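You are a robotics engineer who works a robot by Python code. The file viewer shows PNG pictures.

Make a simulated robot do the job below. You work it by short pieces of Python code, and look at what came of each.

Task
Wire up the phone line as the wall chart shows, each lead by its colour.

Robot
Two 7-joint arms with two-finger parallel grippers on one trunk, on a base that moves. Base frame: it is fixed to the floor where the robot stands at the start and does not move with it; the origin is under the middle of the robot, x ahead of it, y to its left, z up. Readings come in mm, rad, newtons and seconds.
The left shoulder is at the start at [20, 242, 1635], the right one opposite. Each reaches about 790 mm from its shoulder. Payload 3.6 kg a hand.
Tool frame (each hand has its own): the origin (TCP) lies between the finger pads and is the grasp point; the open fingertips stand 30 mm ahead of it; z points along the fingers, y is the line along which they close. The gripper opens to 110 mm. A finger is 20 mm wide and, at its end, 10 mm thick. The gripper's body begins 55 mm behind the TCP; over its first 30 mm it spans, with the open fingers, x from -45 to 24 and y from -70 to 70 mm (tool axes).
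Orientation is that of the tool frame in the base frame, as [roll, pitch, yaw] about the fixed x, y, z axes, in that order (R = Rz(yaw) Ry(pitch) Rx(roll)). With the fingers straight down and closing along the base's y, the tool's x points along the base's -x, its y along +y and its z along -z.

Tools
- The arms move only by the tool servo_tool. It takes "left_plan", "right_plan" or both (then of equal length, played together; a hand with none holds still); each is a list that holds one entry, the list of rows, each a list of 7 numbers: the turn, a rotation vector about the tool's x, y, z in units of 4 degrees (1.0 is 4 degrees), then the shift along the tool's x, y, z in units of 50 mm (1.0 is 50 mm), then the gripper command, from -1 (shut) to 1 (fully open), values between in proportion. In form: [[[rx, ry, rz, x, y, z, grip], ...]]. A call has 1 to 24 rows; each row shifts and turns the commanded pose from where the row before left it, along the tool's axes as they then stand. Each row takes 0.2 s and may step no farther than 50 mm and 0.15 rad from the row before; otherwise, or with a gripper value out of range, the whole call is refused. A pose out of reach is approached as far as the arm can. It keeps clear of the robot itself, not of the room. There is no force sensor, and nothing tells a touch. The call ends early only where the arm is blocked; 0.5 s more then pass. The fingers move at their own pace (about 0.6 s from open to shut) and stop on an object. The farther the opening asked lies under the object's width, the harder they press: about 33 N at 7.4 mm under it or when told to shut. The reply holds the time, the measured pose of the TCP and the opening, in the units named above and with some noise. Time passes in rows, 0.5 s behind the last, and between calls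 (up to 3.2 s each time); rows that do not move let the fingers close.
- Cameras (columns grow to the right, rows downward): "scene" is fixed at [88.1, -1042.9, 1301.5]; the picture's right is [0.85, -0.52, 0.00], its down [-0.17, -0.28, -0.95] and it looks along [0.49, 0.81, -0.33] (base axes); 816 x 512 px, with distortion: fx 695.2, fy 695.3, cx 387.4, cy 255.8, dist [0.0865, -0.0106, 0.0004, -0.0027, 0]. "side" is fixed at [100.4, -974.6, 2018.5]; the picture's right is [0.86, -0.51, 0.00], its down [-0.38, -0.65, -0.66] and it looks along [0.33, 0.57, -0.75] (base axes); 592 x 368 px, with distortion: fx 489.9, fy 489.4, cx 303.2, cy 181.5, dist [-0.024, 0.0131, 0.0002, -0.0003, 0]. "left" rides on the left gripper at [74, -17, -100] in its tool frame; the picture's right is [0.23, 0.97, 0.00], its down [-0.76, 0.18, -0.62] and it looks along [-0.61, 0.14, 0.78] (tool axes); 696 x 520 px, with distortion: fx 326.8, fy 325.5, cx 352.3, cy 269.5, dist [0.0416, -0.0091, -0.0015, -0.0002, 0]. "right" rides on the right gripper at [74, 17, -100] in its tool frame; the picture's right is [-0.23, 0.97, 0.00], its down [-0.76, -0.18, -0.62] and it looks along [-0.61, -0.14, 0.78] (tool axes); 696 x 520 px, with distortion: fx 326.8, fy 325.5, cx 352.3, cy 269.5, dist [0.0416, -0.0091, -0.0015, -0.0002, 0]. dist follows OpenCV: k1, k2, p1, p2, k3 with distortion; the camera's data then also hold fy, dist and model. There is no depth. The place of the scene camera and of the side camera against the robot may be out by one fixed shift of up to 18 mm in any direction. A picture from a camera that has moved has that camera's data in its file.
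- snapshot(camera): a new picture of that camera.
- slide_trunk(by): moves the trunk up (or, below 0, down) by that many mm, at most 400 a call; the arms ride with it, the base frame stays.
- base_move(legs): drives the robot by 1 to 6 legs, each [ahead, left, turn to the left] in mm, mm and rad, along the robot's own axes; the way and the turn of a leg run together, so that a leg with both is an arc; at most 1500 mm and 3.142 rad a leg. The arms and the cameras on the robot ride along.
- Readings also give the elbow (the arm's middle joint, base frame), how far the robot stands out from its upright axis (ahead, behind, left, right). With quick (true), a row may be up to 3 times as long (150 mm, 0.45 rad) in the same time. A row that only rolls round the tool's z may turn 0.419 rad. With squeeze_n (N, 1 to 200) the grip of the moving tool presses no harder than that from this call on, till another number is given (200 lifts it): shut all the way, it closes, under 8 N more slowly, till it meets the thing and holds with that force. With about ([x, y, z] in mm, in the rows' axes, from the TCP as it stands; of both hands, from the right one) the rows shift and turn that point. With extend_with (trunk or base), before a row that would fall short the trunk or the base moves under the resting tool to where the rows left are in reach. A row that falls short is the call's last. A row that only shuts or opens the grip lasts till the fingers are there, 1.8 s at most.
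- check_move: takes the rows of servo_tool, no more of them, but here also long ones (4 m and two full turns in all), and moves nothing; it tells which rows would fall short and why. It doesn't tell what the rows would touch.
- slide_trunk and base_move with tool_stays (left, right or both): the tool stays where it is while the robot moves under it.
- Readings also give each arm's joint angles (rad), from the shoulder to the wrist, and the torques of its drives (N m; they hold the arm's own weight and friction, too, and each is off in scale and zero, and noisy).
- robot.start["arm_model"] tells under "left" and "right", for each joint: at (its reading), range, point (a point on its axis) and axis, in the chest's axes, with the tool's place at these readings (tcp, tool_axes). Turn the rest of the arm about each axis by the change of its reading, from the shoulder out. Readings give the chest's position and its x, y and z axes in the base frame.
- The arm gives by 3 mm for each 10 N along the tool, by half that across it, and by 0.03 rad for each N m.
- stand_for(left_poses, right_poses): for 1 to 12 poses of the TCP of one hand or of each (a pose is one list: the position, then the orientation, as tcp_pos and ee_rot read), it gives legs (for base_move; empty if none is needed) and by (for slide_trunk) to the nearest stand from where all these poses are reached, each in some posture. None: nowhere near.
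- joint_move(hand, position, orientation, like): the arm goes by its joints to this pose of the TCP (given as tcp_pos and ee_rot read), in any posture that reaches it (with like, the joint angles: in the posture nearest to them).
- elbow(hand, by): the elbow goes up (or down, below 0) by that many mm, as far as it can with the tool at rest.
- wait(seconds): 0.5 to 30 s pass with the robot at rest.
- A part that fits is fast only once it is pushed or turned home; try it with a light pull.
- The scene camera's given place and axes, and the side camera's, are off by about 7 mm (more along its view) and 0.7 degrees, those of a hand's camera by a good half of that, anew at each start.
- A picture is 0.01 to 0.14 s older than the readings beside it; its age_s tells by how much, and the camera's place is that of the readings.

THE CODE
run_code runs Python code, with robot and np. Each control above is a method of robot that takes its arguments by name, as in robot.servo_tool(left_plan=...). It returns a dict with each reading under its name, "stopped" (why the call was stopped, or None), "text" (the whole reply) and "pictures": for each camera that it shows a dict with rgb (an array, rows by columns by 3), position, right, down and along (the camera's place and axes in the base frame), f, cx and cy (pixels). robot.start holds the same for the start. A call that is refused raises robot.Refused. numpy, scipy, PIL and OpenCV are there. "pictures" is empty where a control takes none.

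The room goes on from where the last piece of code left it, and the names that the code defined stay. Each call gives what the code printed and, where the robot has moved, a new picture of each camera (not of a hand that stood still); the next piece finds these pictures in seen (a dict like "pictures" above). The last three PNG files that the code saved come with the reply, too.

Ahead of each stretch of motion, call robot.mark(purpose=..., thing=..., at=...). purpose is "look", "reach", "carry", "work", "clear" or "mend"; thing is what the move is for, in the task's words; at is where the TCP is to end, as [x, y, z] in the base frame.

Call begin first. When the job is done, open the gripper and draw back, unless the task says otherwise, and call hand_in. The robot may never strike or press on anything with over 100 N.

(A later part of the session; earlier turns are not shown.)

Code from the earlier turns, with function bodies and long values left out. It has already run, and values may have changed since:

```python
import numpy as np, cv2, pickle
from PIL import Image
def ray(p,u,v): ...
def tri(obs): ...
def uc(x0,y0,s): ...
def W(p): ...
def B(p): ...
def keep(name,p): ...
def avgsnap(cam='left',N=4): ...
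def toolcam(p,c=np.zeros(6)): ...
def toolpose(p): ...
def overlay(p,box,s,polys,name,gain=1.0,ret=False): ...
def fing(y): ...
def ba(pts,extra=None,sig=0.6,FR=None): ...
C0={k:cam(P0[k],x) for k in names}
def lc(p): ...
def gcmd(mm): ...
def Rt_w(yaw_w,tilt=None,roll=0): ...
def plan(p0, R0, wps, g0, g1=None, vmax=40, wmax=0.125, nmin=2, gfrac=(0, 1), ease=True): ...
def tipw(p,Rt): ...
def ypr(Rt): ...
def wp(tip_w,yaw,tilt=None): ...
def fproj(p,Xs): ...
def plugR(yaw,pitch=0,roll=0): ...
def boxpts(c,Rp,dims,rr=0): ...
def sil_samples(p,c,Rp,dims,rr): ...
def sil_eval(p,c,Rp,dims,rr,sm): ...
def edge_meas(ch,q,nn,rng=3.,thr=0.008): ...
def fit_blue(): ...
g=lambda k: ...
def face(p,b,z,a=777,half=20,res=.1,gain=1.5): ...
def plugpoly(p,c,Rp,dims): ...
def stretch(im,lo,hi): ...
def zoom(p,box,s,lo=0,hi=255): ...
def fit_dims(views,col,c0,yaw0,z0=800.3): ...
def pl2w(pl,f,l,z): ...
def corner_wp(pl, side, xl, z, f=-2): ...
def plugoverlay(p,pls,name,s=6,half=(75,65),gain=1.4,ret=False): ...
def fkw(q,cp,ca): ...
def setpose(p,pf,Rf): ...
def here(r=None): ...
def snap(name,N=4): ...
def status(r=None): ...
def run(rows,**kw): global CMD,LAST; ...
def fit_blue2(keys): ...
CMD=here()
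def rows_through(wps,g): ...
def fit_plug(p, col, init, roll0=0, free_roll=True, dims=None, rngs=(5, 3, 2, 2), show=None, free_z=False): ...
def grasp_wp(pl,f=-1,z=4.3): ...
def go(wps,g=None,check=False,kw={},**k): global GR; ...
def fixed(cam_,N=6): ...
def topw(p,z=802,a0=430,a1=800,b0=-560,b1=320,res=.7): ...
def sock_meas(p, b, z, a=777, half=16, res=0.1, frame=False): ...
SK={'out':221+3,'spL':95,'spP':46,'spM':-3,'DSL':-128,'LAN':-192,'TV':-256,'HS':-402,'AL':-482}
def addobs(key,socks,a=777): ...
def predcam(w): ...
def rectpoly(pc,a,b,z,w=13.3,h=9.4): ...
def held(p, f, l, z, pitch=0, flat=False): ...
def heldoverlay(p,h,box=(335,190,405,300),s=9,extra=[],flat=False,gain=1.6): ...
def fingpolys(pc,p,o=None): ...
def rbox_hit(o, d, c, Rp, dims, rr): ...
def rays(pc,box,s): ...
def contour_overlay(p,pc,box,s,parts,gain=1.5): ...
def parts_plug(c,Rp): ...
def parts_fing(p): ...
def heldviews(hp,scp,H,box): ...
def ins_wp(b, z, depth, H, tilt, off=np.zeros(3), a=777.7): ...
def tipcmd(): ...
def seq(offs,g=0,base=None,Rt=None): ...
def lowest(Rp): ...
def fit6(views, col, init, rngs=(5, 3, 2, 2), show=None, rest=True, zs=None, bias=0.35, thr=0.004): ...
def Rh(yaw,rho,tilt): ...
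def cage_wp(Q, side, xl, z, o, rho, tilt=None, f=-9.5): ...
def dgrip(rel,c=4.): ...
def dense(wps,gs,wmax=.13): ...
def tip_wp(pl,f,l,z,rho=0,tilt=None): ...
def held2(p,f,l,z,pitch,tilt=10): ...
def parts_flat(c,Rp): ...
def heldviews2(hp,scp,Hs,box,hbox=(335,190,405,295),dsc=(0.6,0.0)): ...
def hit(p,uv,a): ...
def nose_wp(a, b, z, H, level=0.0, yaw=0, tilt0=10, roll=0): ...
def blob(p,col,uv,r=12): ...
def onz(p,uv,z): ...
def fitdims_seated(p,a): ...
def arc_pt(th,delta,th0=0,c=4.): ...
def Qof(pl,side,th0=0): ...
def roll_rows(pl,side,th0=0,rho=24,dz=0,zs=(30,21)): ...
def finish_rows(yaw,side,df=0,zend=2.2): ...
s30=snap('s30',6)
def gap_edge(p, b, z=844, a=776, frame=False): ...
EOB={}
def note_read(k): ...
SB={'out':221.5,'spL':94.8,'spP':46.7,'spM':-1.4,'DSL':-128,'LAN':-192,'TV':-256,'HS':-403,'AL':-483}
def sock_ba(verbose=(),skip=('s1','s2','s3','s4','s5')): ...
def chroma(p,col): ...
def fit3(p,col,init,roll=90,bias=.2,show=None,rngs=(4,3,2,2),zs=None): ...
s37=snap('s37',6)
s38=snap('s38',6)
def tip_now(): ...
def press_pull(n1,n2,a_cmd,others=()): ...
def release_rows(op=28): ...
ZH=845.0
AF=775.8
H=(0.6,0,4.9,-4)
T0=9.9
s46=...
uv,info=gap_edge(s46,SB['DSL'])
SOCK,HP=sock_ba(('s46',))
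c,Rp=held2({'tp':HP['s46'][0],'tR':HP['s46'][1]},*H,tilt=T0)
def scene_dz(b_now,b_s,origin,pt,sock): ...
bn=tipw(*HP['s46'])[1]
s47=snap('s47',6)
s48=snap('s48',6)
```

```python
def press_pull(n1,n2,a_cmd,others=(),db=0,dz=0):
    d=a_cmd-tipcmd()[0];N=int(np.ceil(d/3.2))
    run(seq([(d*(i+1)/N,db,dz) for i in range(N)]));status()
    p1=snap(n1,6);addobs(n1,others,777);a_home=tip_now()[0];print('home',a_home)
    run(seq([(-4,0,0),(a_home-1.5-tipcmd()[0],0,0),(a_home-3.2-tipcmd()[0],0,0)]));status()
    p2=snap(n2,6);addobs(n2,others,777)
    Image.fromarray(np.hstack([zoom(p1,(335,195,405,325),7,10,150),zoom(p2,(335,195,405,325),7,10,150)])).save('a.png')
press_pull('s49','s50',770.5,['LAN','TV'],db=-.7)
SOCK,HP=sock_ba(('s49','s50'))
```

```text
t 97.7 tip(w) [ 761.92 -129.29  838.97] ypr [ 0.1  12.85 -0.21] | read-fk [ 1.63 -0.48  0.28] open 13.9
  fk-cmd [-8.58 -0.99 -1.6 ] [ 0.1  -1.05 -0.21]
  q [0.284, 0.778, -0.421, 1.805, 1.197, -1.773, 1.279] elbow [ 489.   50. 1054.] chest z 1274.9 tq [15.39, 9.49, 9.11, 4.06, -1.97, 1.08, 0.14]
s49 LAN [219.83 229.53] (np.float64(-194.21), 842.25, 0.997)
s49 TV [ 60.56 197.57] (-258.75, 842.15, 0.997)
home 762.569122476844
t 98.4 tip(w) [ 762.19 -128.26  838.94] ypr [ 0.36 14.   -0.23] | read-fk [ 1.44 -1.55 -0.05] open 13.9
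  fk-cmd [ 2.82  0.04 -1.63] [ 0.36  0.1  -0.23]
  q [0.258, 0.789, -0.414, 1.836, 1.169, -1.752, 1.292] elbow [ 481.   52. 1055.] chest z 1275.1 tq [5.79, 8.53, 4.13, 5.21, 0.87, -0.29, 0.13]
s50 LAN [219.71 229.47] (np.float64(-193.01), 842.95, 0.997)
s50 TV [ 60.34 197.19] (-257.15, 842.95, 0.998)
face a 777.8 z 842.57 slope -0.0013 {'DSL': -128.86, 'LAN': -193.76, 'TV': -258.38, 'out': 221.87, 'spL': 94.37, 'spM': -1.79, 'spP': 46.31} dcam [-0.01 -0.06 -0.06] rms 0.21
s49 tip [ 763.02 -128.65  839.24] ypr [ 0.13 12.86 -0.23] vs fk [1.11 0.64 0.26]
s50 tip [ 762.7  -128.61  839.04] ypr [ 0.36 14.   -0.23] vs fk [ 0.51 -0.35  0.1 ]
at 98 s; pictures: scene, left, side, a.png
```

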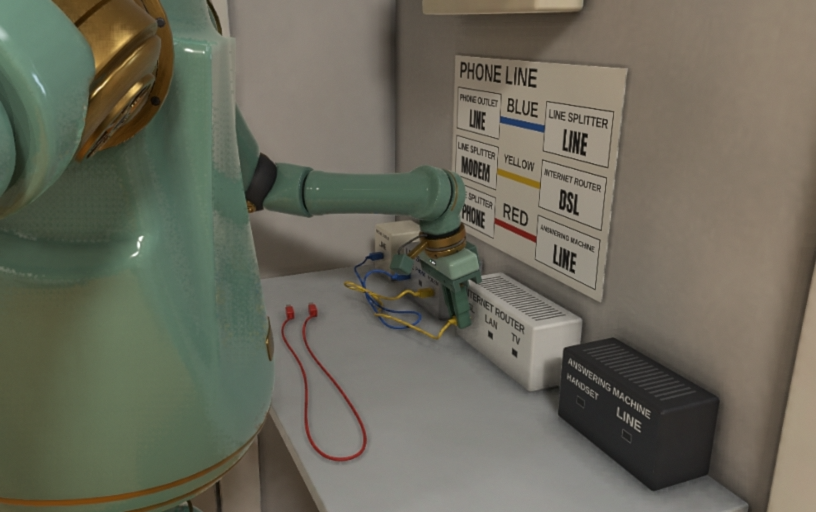

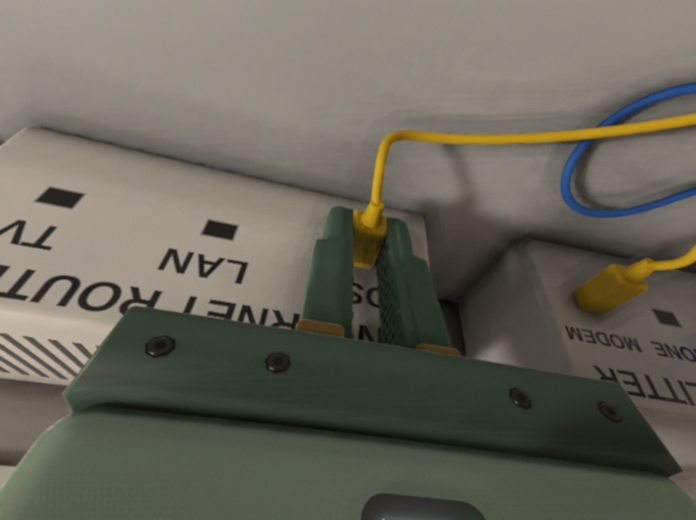

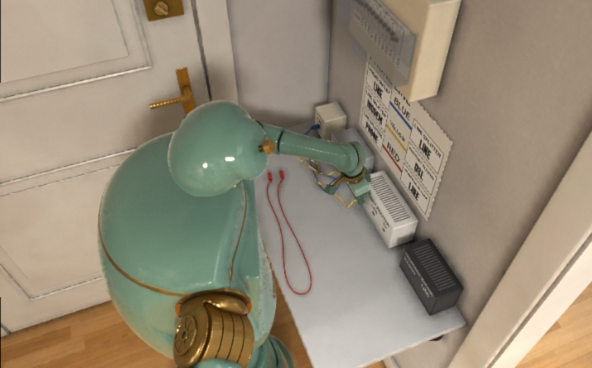

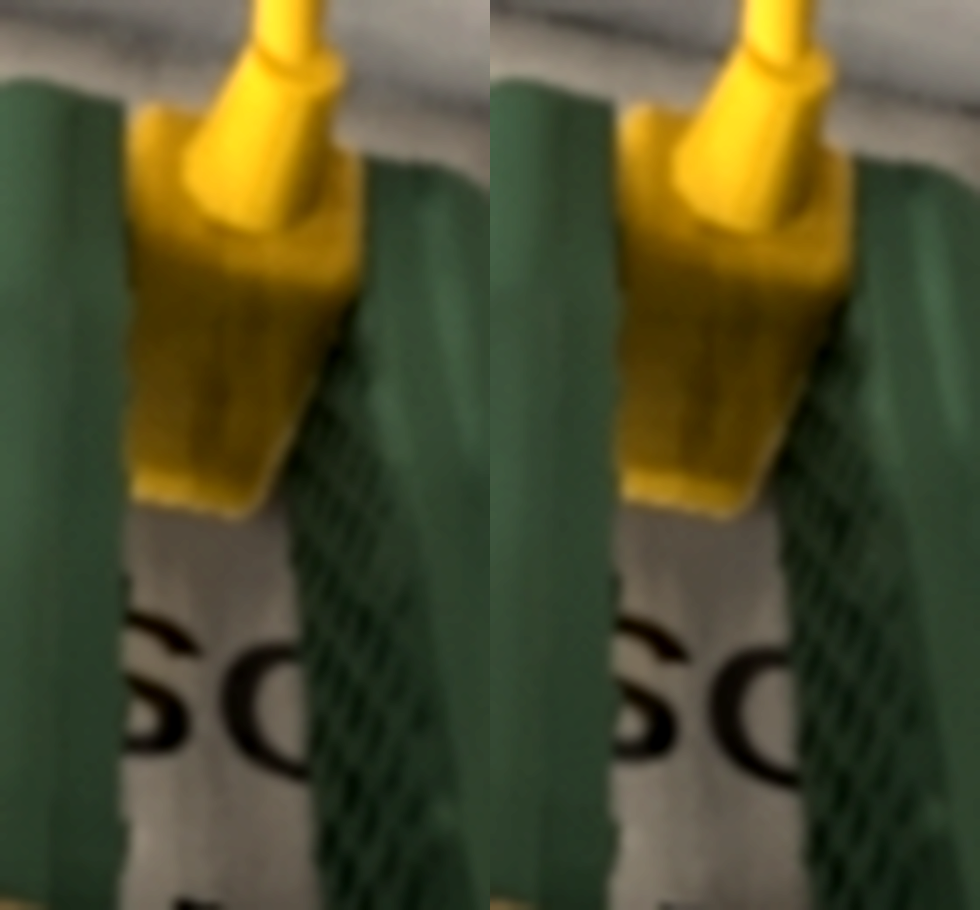

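```python
sc50=fixed('scene',8);si50=fixed('side',8)
print('yellow apex',W(tri([(sc50,(345.5,285)),(si50,(302,161))])[0]))
r2=[587,87,78];side=-1;Q=Qof(r2,side)
pre=cage_wp(Q,side,-2.8,43,18,24)
path=[wp([752,-128,880],0,12),(B([670,-60,915]),Rh(28,-8,10)),(B([590,50,900]),Rh(66,-20,10)),pre]
rows=plan(CMD[0],CMD[1],path,28,18);ck=robot.check_move(left_plan=[rows[:24]])['text'];print(len(rows),ck)
if 'every row' in ck:
    robot.mark(purpose="clear",thing="yellow plug in the internet router",at=[float(a) for a in path[0][0]])
    run(release_rows());GR=28
    robot.mark(purpose="reach",thing="red lead's first plug",at=[float(a) for a in cage_wp(Q,side,-2.8,15,18,24)[0]])
    go(path,18,gfrac=(.3,.7))
    s51=snap('s51',6)
    r2f=fit3(s51,'r',r2,show='a.png',bias=0);r1f=fit3(s51,'r',[546,93,81],show='b.png',bias=0)
```

```text
yellow apex [651.35  80.45 846.27]
14 every row is in reach
t 102.5 tip(w) [579.15  89.33 840.12] ypr [ 82.22   8.67 -24.33] | read-fk [-0.45 -0.84 -0.55] open 18.4
  fk-cmd [-1.55  0.89 -0.46] [ 0.12 -0.45 -0.  ]
  q [-0.852, 0.447, 0.644, 2.147, 0.979, -1.197, 1.81] elbow [ 202.   64. 1093.] chest z 1275.7 tq [-3.51, 6.3, 4.96, 4.2, 0.05, 0.35, 0.2]
[585.45  87.81  79.99] res 0.46 56
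[546.3   94.07  80.77] res 0.29 60
at 102 s; pictures: scene, left, side, a.png, b.png
```

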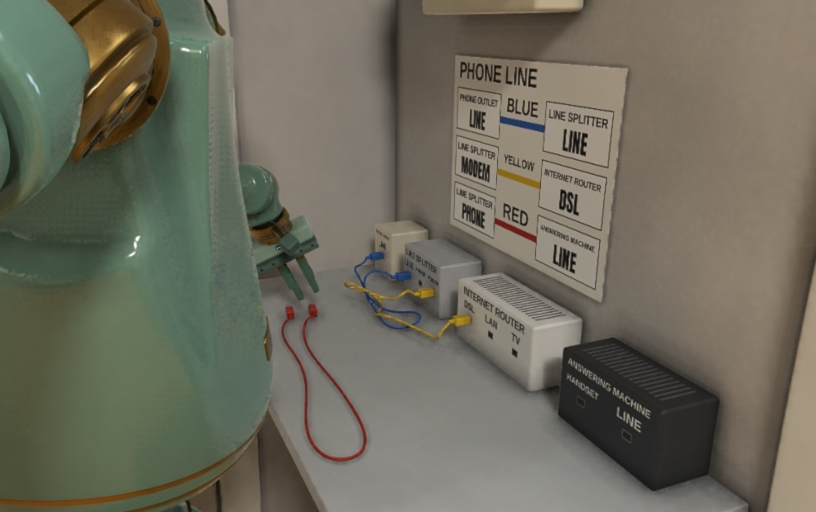

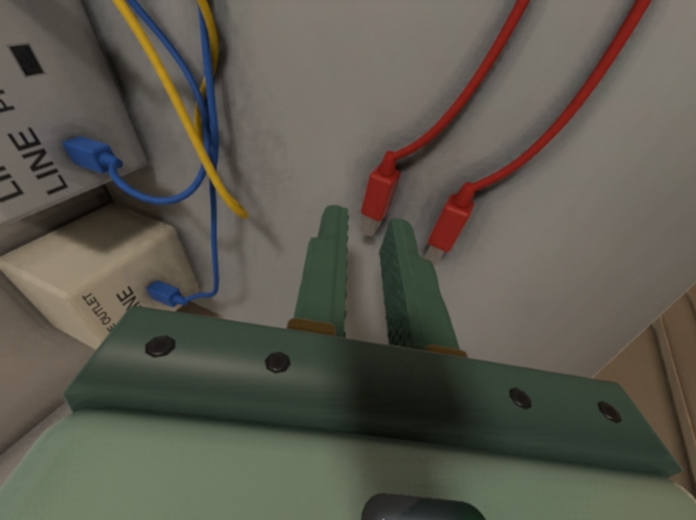

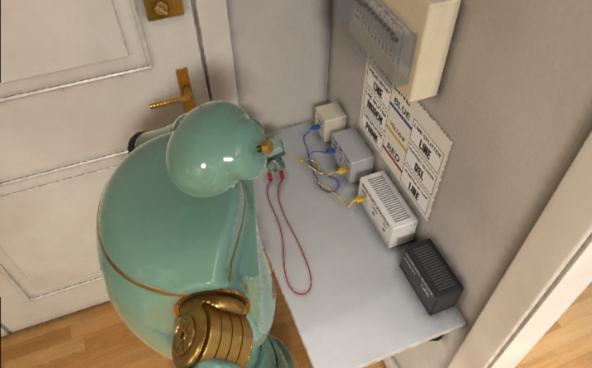

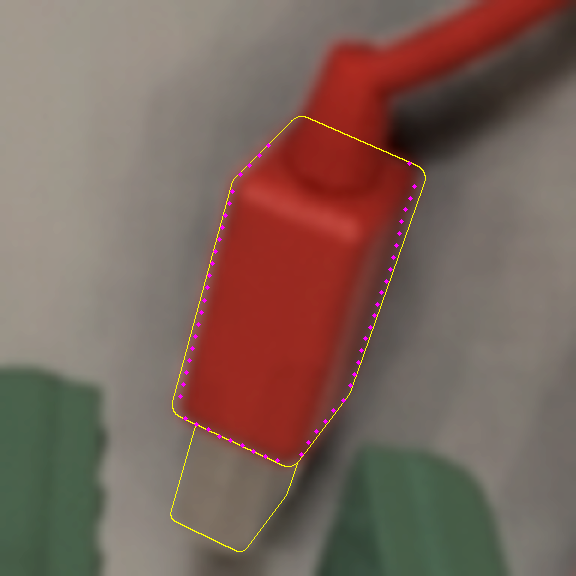

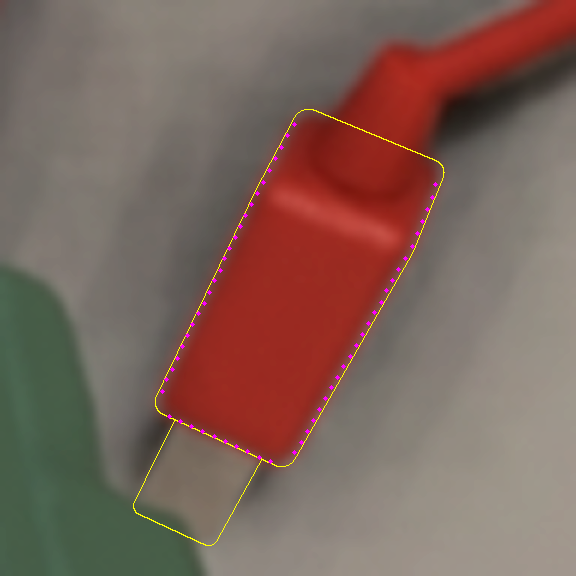

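```python
r2=[586.7,87.2,80];side=-1
robot.mark(purpose="work",thing="red lead's first plug: roll it flat",at=[float(a) for a in cage_wp(Qof(r2,side),side,15,2,15,0)[0]])
run(roll_rows(r2,side,dz=0),squeeze_n=4);GR=0;status()
s52=snap('s52',6)
Image.fromarray(np.hstack([zoom(s52,(320,170,420,290),6,10,200),zoom(s37,(320,170,420,290),6,10,200)])).save('b.png')
```

```text
t 105.6 tip(w) [590.18  86.92 808.83] ypr [ 84.1    9.01 -23.35] | read-fk [0.94 0.31 0.06] open 16.1
  fk-cmd [-1.28  0.46  0.1 ] [ 0.16 -0.19 -0.03]
  q [-0.747, 0.429, 0.564, 2.053, 0.89, -1.199, 1.829] elbow [ 220.   51. 1068.] chest z 1275.7 tq [-2.69, 5.5, 3.81, 3.91, 0.05, 0.29, 0.13]
at 106 s; pictures: scene, left, side, b.png
```

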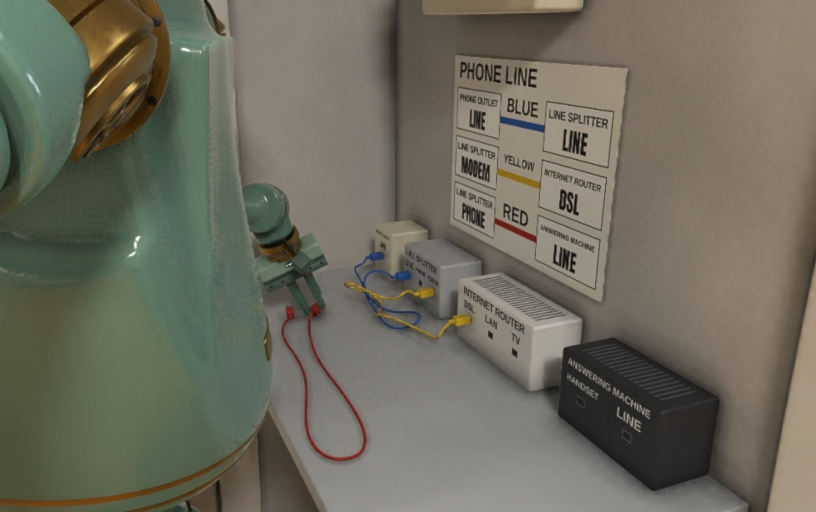

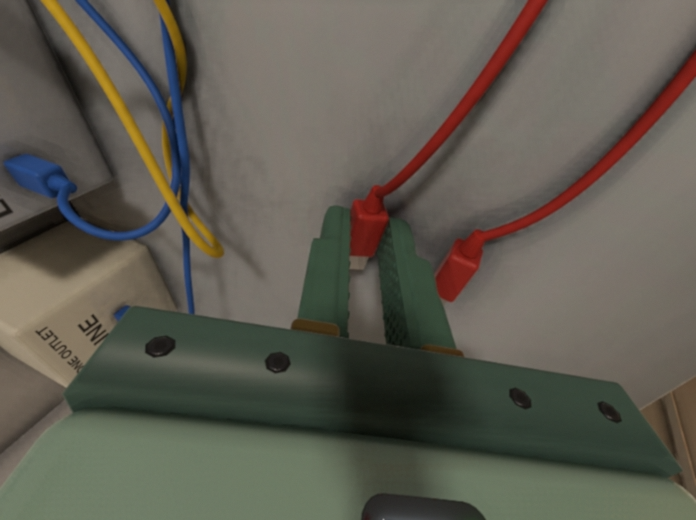

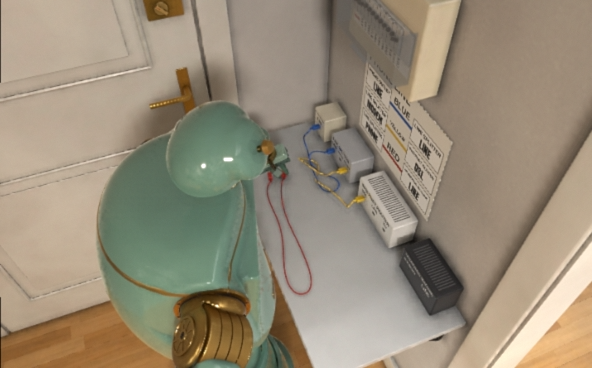

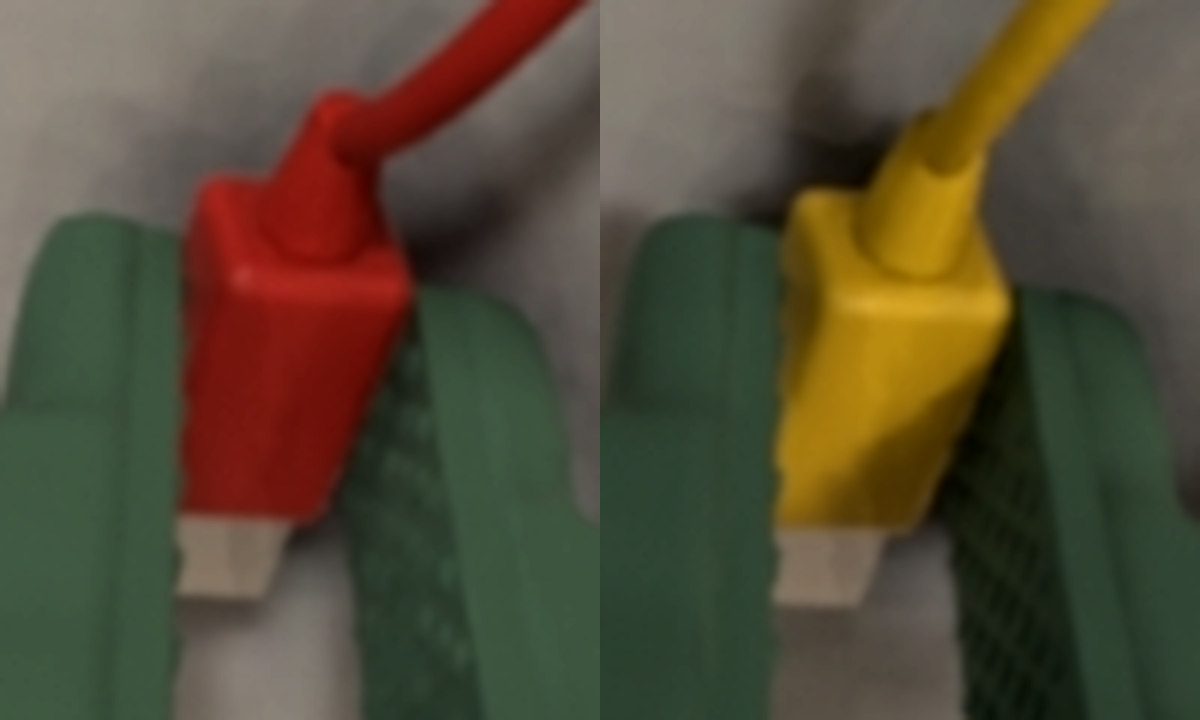

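```python
run(finish_rows(r2[2],side,0,zend=2.3));status()
run(rows_through([CMD],0),squeeze_n=200);status()
s53=snap('s53',6)
Image.fromarray(np.hstack([zoom(s53,(335,185,405,305),7,10,200),zoom(s38,(335,185,405,305),7,10,200),zoom(s30,(335,185,405,305),7,10,200)])).save('b.png')
```

```text
t 106.8 tip(w) [593.73  86.48 803.08] ypr [80.22  9.86 -0.01] | read-fk [-0.4  -0.08 -0.54] open 14.8
  fk-cmd [-1.67  0.71  1.08] [ 0.22 -0.14 -0.01]
  q [-0.531, 0.679, 0.384, 1.939, 1.159, -1.803, 2.194] elbow [ 307.   91. 1067.] chest z 1275.7 tq [1.0, 8.07, 4.03, 3.57, 0.05, 0.27, 0.21]
t 107.5 tip(w) [592.61  86.23 802.31] ypr [80.06  9.97  0.25] | read-fk [0.72 0.16 0.14] open 13.8
  fk-cmd [-2.79  0.46  0.31] [ 0.06 -0.03  0.25]
  q [-0.531, 0.679, 0.38, 1.939, 1.157, -1.806, 2.196] elbow [ 307.   91. 1067.] chest z 1275.7 tq [0.74, 8.78, 4.21, 3.68, 0.12, 0.28, 0.17]
at 108 s; pictures: scene, left, side, b.png
```

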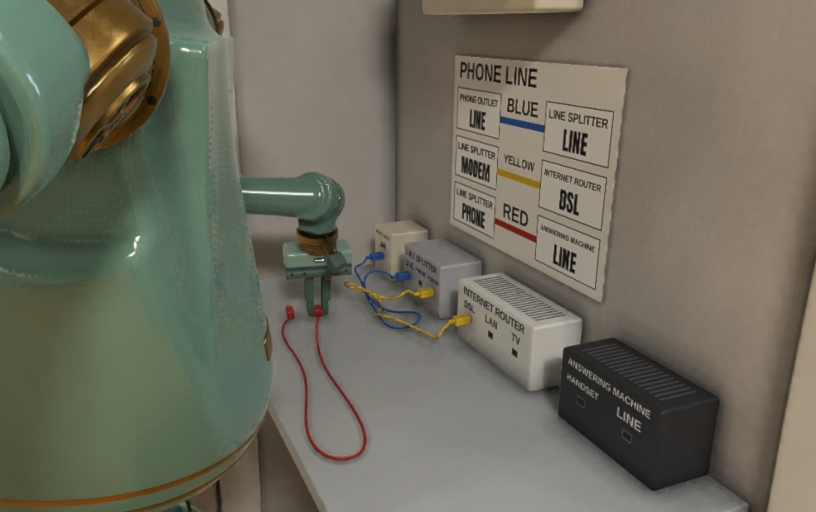

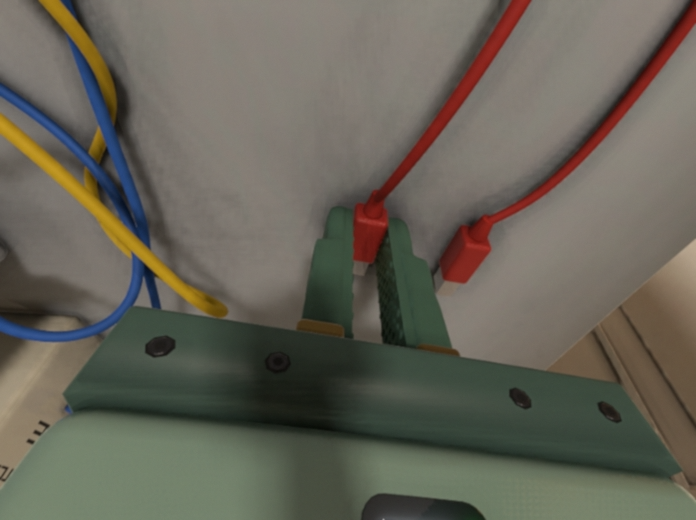

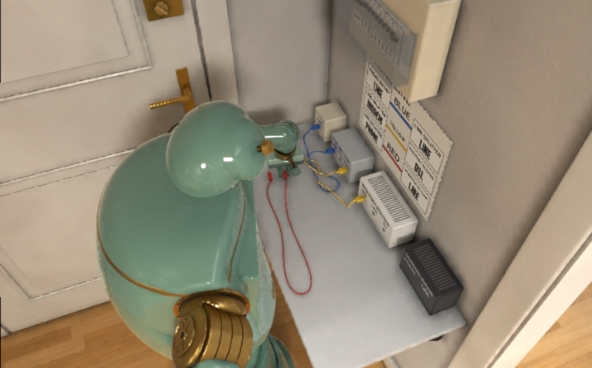

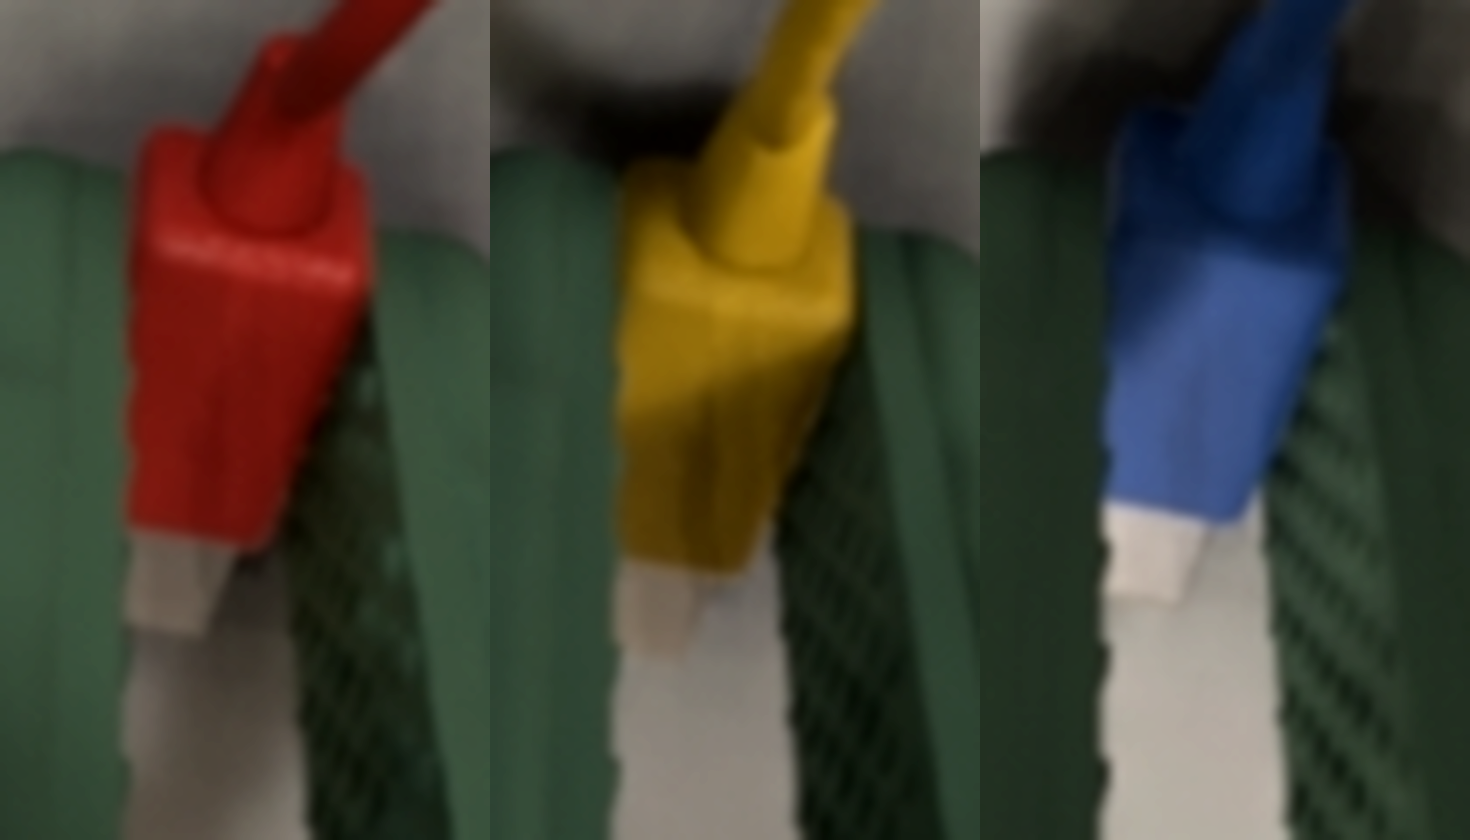

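```python
H=(-2.0,0,4.1,2);T0=9.97
robot.mark(purpose="carry",thing="red lead's first plug to the line splitter PHONE",at=[float(a) for a in nose_wp(AF+12,46.3,ZH,H,tilt0=T0)[0]])
path=[wp([595,84,840],78),wp([625,68,895],52),wp([690,50,898],15),wp([733,44.5,872],0,9),nose_wp(AF-11,44.3,ZH,H,level=1,tilt0=T0)]
rows=plan(CMD[0],CMD[1],path,0);ck=robot.check_move(left_plan=[rows[:24]])['text'];print(len(rows),ck)
if 'every row' in ck:
    go(path)
    s54=snap('s54',8);sc54=fixed('scene',10)
    Image.fromarray(np.hstack([zoom(s54,(335,195,405,315),7,10,150),zoom(sc54,(377,262,437,318),15,20,170)])).save('a.png')
```

```text
14 every row is in reach
t 110.8 tip(w) [740.38  46.38 840.17] ypr [ 0.15  8.99 -0.13] | read-fk [ 0.55 -1.69 -1.  ] open 13.8
  fk-cmd [-1.35  2.08 -0.26] [ 0.15  0.02 -0.13]
  q [-0.084, 0.915, 0.093, 1.67, 1.377, -1.665, 0.794] elbow [ 425.  104. 1085.] chest z 1275.4 tq [5.59, 12.51, 6.09, 3.8, -0.06, 0.26, 0.18]
at 111 s; pictures: scene, left, side, a.png
```

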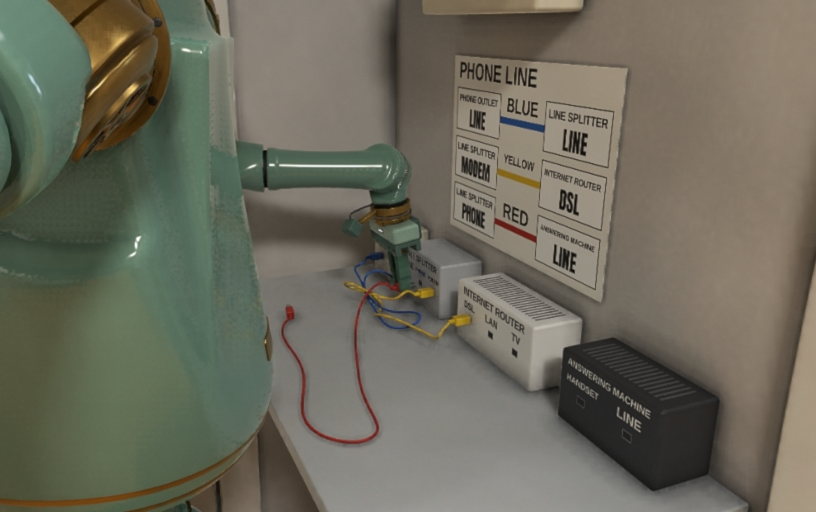

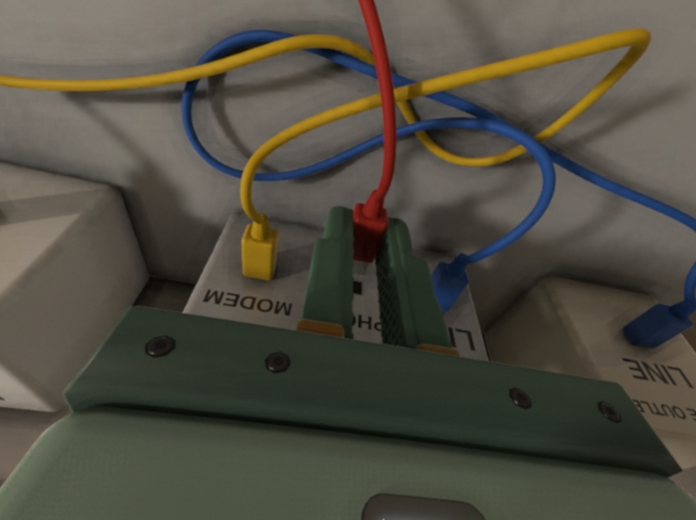

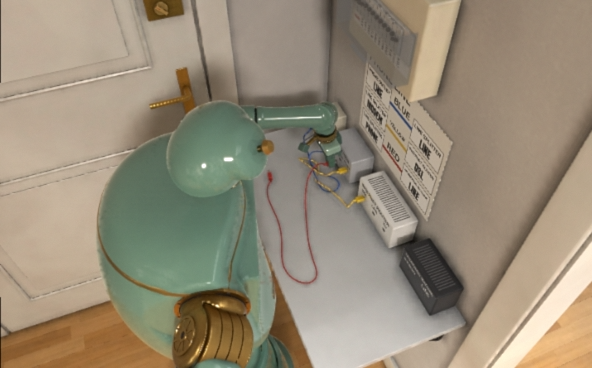

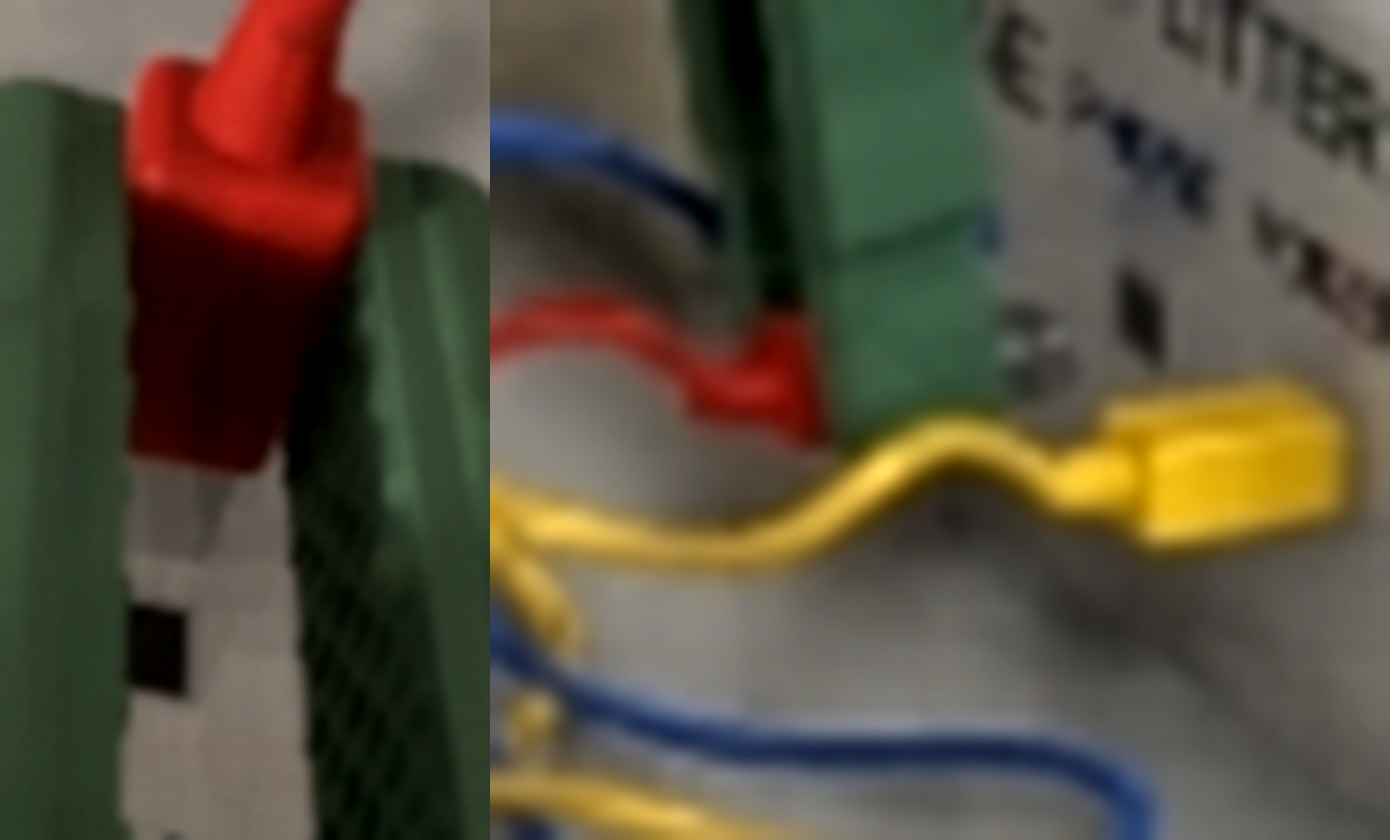

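```python
print(H,T0)
uv,info=gap_edge(s54,SB['spP']);print(uv,info);EOB[('s54','spP')]=uv
SOCK,HP=sock_ba(('s54',))
c,Rp=held2({'tp':HP['s54'][0],'tR':HP['s54'][1]},*H,tilt=T0);nose=W(c+Rp@[25,0,0]);print('nose',nose,'sock',SOCK['spP'], 'cmd',tipcmd(),'fk',tip_now())
print('boot',scene_dz(nose[1],SOCK['spP'][1],(377,262),(738,390),(1142,316)),'nose',scene_dz(nose[1],SOCK['spP'][1],(377,262),(1062,357),(1142,316)))
Image.fromarray(zoom(s54,(325,165,415,325),6,10,150)).save('a.png')
```

```text
(-2.0, 0, 4.1, 2) 9.97
[361.45 287.87] (np.float64(47.35), 844.38, 0.983)
face a 777.74 z 842.62 slope -0.0014 {'DSL': -128.78, 'LAN': -193.68, 'TV': -258.29, 'out': 221.88, 'spL': 94.44, 'spM': -1.69, 'spP': 46.39} dcam [-0.01 -0.06 -0.06] rms 0.21
s54 tip [740.66  45.24 839.72] ypr [ 0.15  8.99 -0.13] vs fk [ 0.28 -1.14 -0.45]
nose [763.72  45.31 844.3 ] sock [777.88  46.39 842.62] cmd [741.73  44.3  840.43] fk [740.6   45.7  839.77]
boot [53.62  1.08  0.51] nose [11.16  1.08  3.12]
at 111 s; pictures: a.png
```

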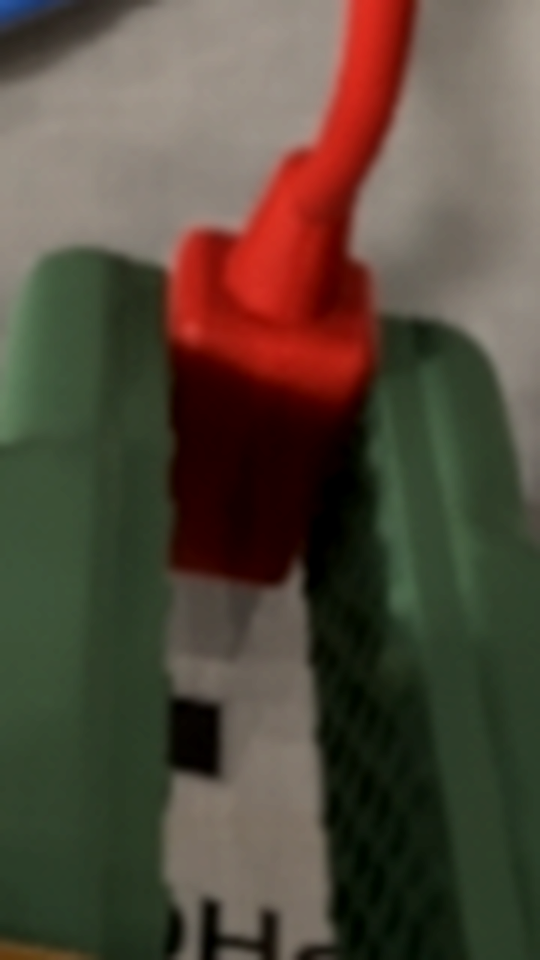

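```python
db,dz=1.3,1.2
robot.mark(purpose="work",thing="red lead's plug into the splitter's PHONE socket",at=(CMD[0]+B([30,0,0])).round().tolist())
run(seq([(5,db,dz),(9.5,db,dz),(12.5,db,dz),(15.5,db,dz),(18.5,db,dz)]));status()
s55=snap('s55',6);addobs('s55',['spL','spM'],777)
Image.fromarray(np.hstack([zoom(s54,(335,185,405,305),7,10,150),zoom(s55,(335,185,405,305),7,10,150)])).save('a.png')
```

```text
t 112.0 tip(w) [758.91  47.55 843.65] ypr [ 0.35  8.93 -0.2 ] | read-fk [-0.72 -2.1  -2.29] open 13.8
  fk-cmd [-1.32  1.95  2.02] [ 0.35 -0.04 -0.2 ]
  q [0.01, 0.909, 0.044, 1.6, 1.382, -1.682, 0.777] elbow [ 440.  100. 1082.] chest z 1277.1 tq [6.63, 12.53, 5.66, 3.81, 0.12, 0.9, 0.11]
s55 spL [446.92 283.1 ] (np.float64(95.73), 849.25, 0.643)
s55 spM [266.24 251.43] (np.float64(5.01), 851.55, 0.299)
at 112 s; pictures: scene, left, side, a.png
```

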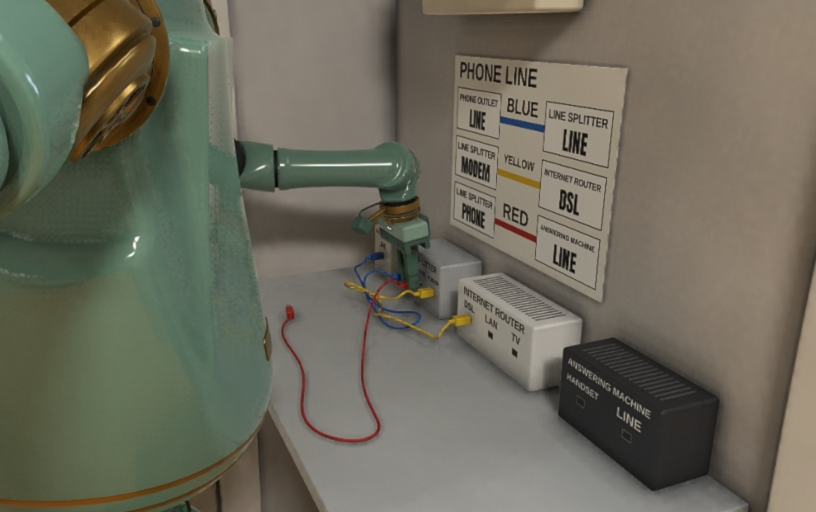

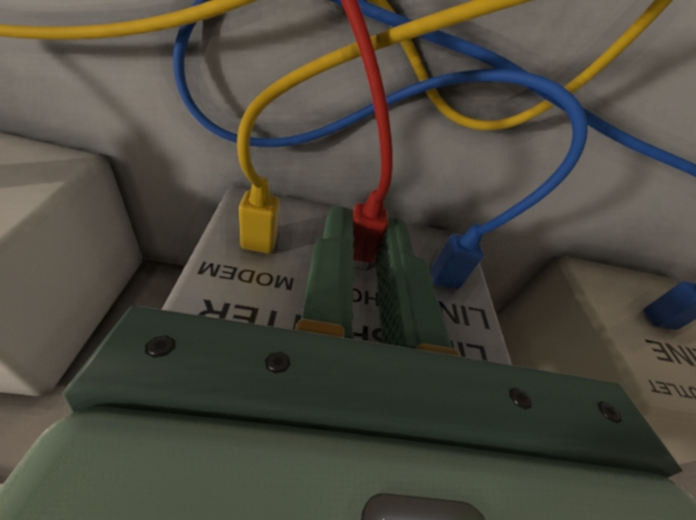

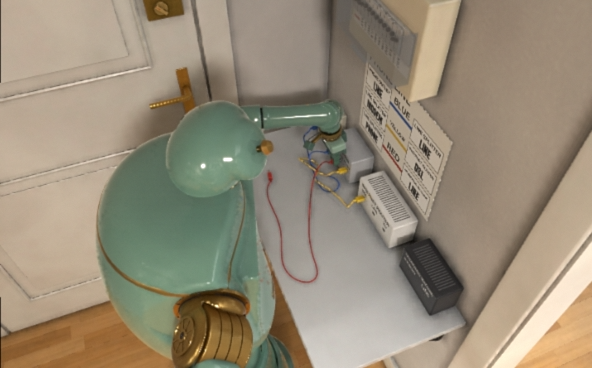

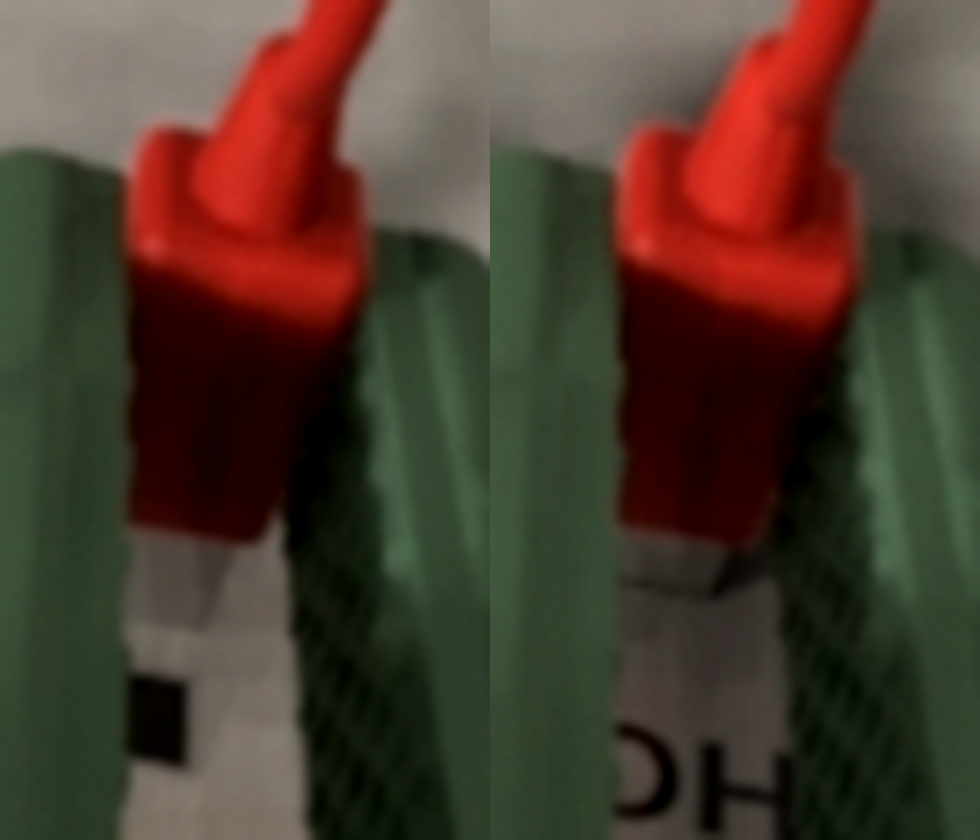

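```python
robot.mark(purpose="work",thing="press the red plug home in the splitter's PHONE socket and try it with a light pull",at=(CMD[0]+B([6,0,0])).round().tolist())
press_pull('s56','s57',772.3)
```

```text
t 113.1 tip(w) [764.15  47.04 841.13] ypr [ 0.14  8.21 -0.14] | read-fk [ 0.37 -1.04  1.67] open 13.8
  fk-cmd [-8.15  1.44 -0.5 ] [ 0.14 -0.76 -0.14]
  q [0.066, 0.902, 0.01, 1.553, 1.388, -1.7, 0.764] elbow [ 451.   94. 1080.] chest z 1275.5 tq [12.19, 12.89, 7.25, 4.37, -0.51, 2.37, 0.18]
home 764.2914985797765
t 113.8 tip(w) [763.77  46.89 842.59] ypr [ 0.4   9.46 -0.17] | read-fk [ 0.87 -0.86 -1.38] open 13.8
  fk-cmd [2.68 1.29 0.96] [ 0.4   0.49 -0.17]
  q [0.021, 0.908, 0.038, 1.59, 1.372, -1.669, 0.77] elbow [ 443.   93. 1082.] chest z 1276.6 tq [2.98, 10.78, 3.39, 3.27, 0.92, -0.77, 0.09]
at 114 s; pictures: scene, left, side, a.png
```

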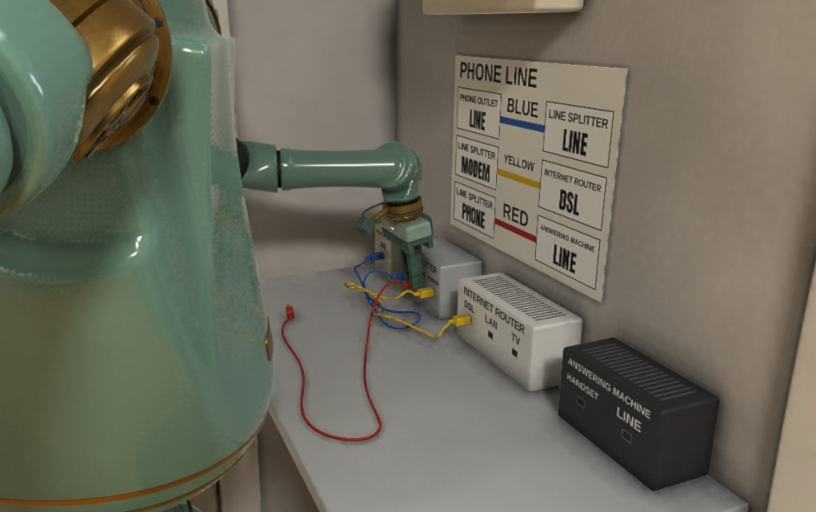

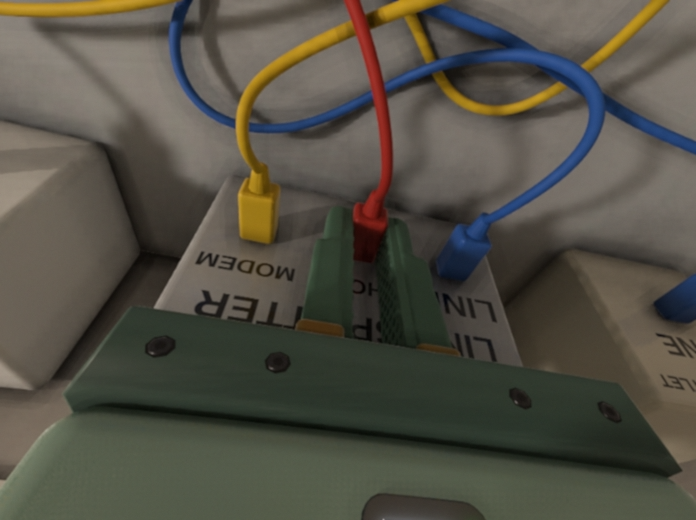

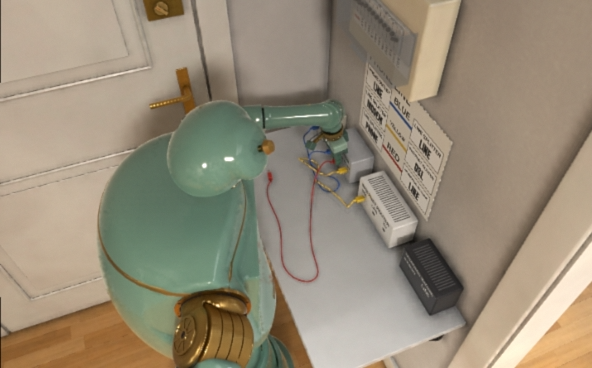

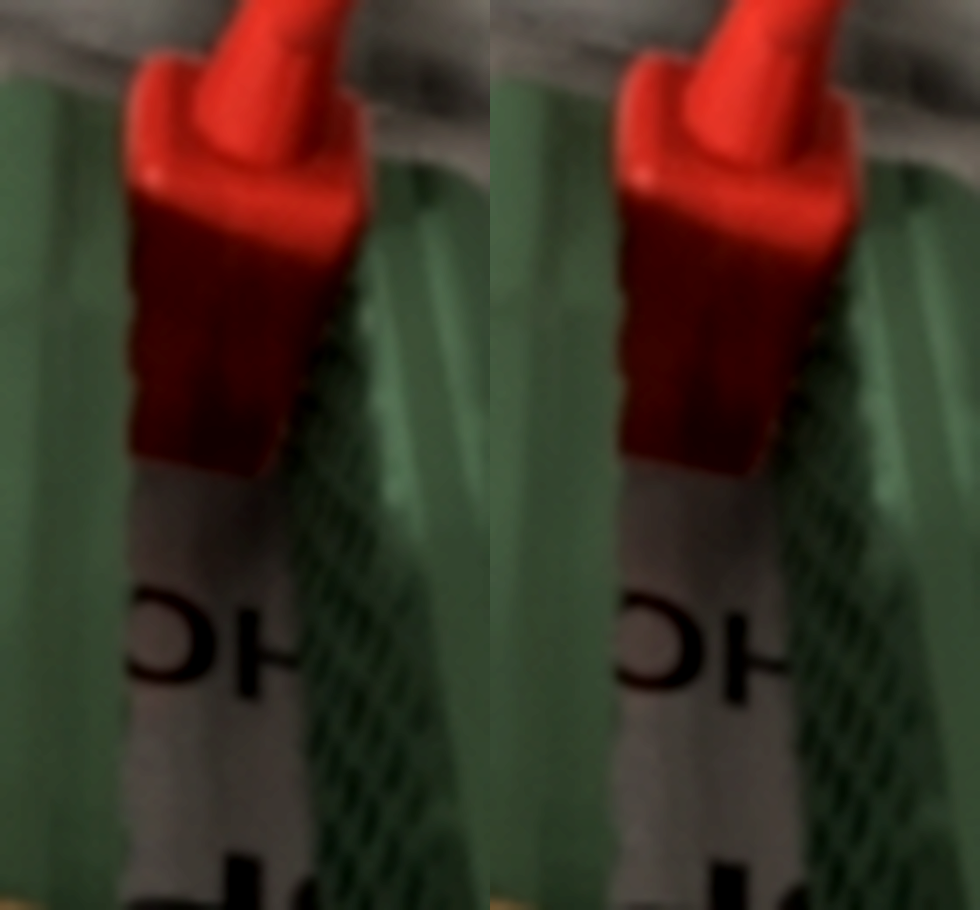

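```python
sc57=fixed('scene');si57=fixed('side')
print(r1f, SK, SB)
Image.fromarray(np.vstack([topw(sc57,804,res=.9),topw(si57,804,res=.9)])).save('a.png')
Image.fromarray(np.hstack([zoom(sc50,(265,290,325,350),8),zoom(sc57,(265,290,325,350),8)])).save('b.png')
Image.fromarray(zoom(sc57,(540,330,730,500),5,0,160)).save('c.png')
```

```text
[546.3   94.07  80.77] {'out': np.float64(222.06643124887444), 'spL': np.float64(94.57979674775855), 'spP': np.float64(46.52244200295414), 'spM': np.float64(-1.5417635121363202), 'DSL': np.float64(-128.3404539160456), 'LAN': np.float64(-192.864340076181), 'TV': -256, 'HS': -403, 'AL': -483} {'out': np.float64(222.06643124887444), 'spL': np.float64(94.57979674775855), 'spP': np.float64(46.52244200295414), 'spM': np.float64(-1.5417635121363202), 'DSL': np.float64(-128.3404539160456), 'LAN': np.float64(-192.864340076181), 'TV': -256, 'HS': -403, 'AL': -483}
at 114 s; pictures: a.png, b.png, c.png
```

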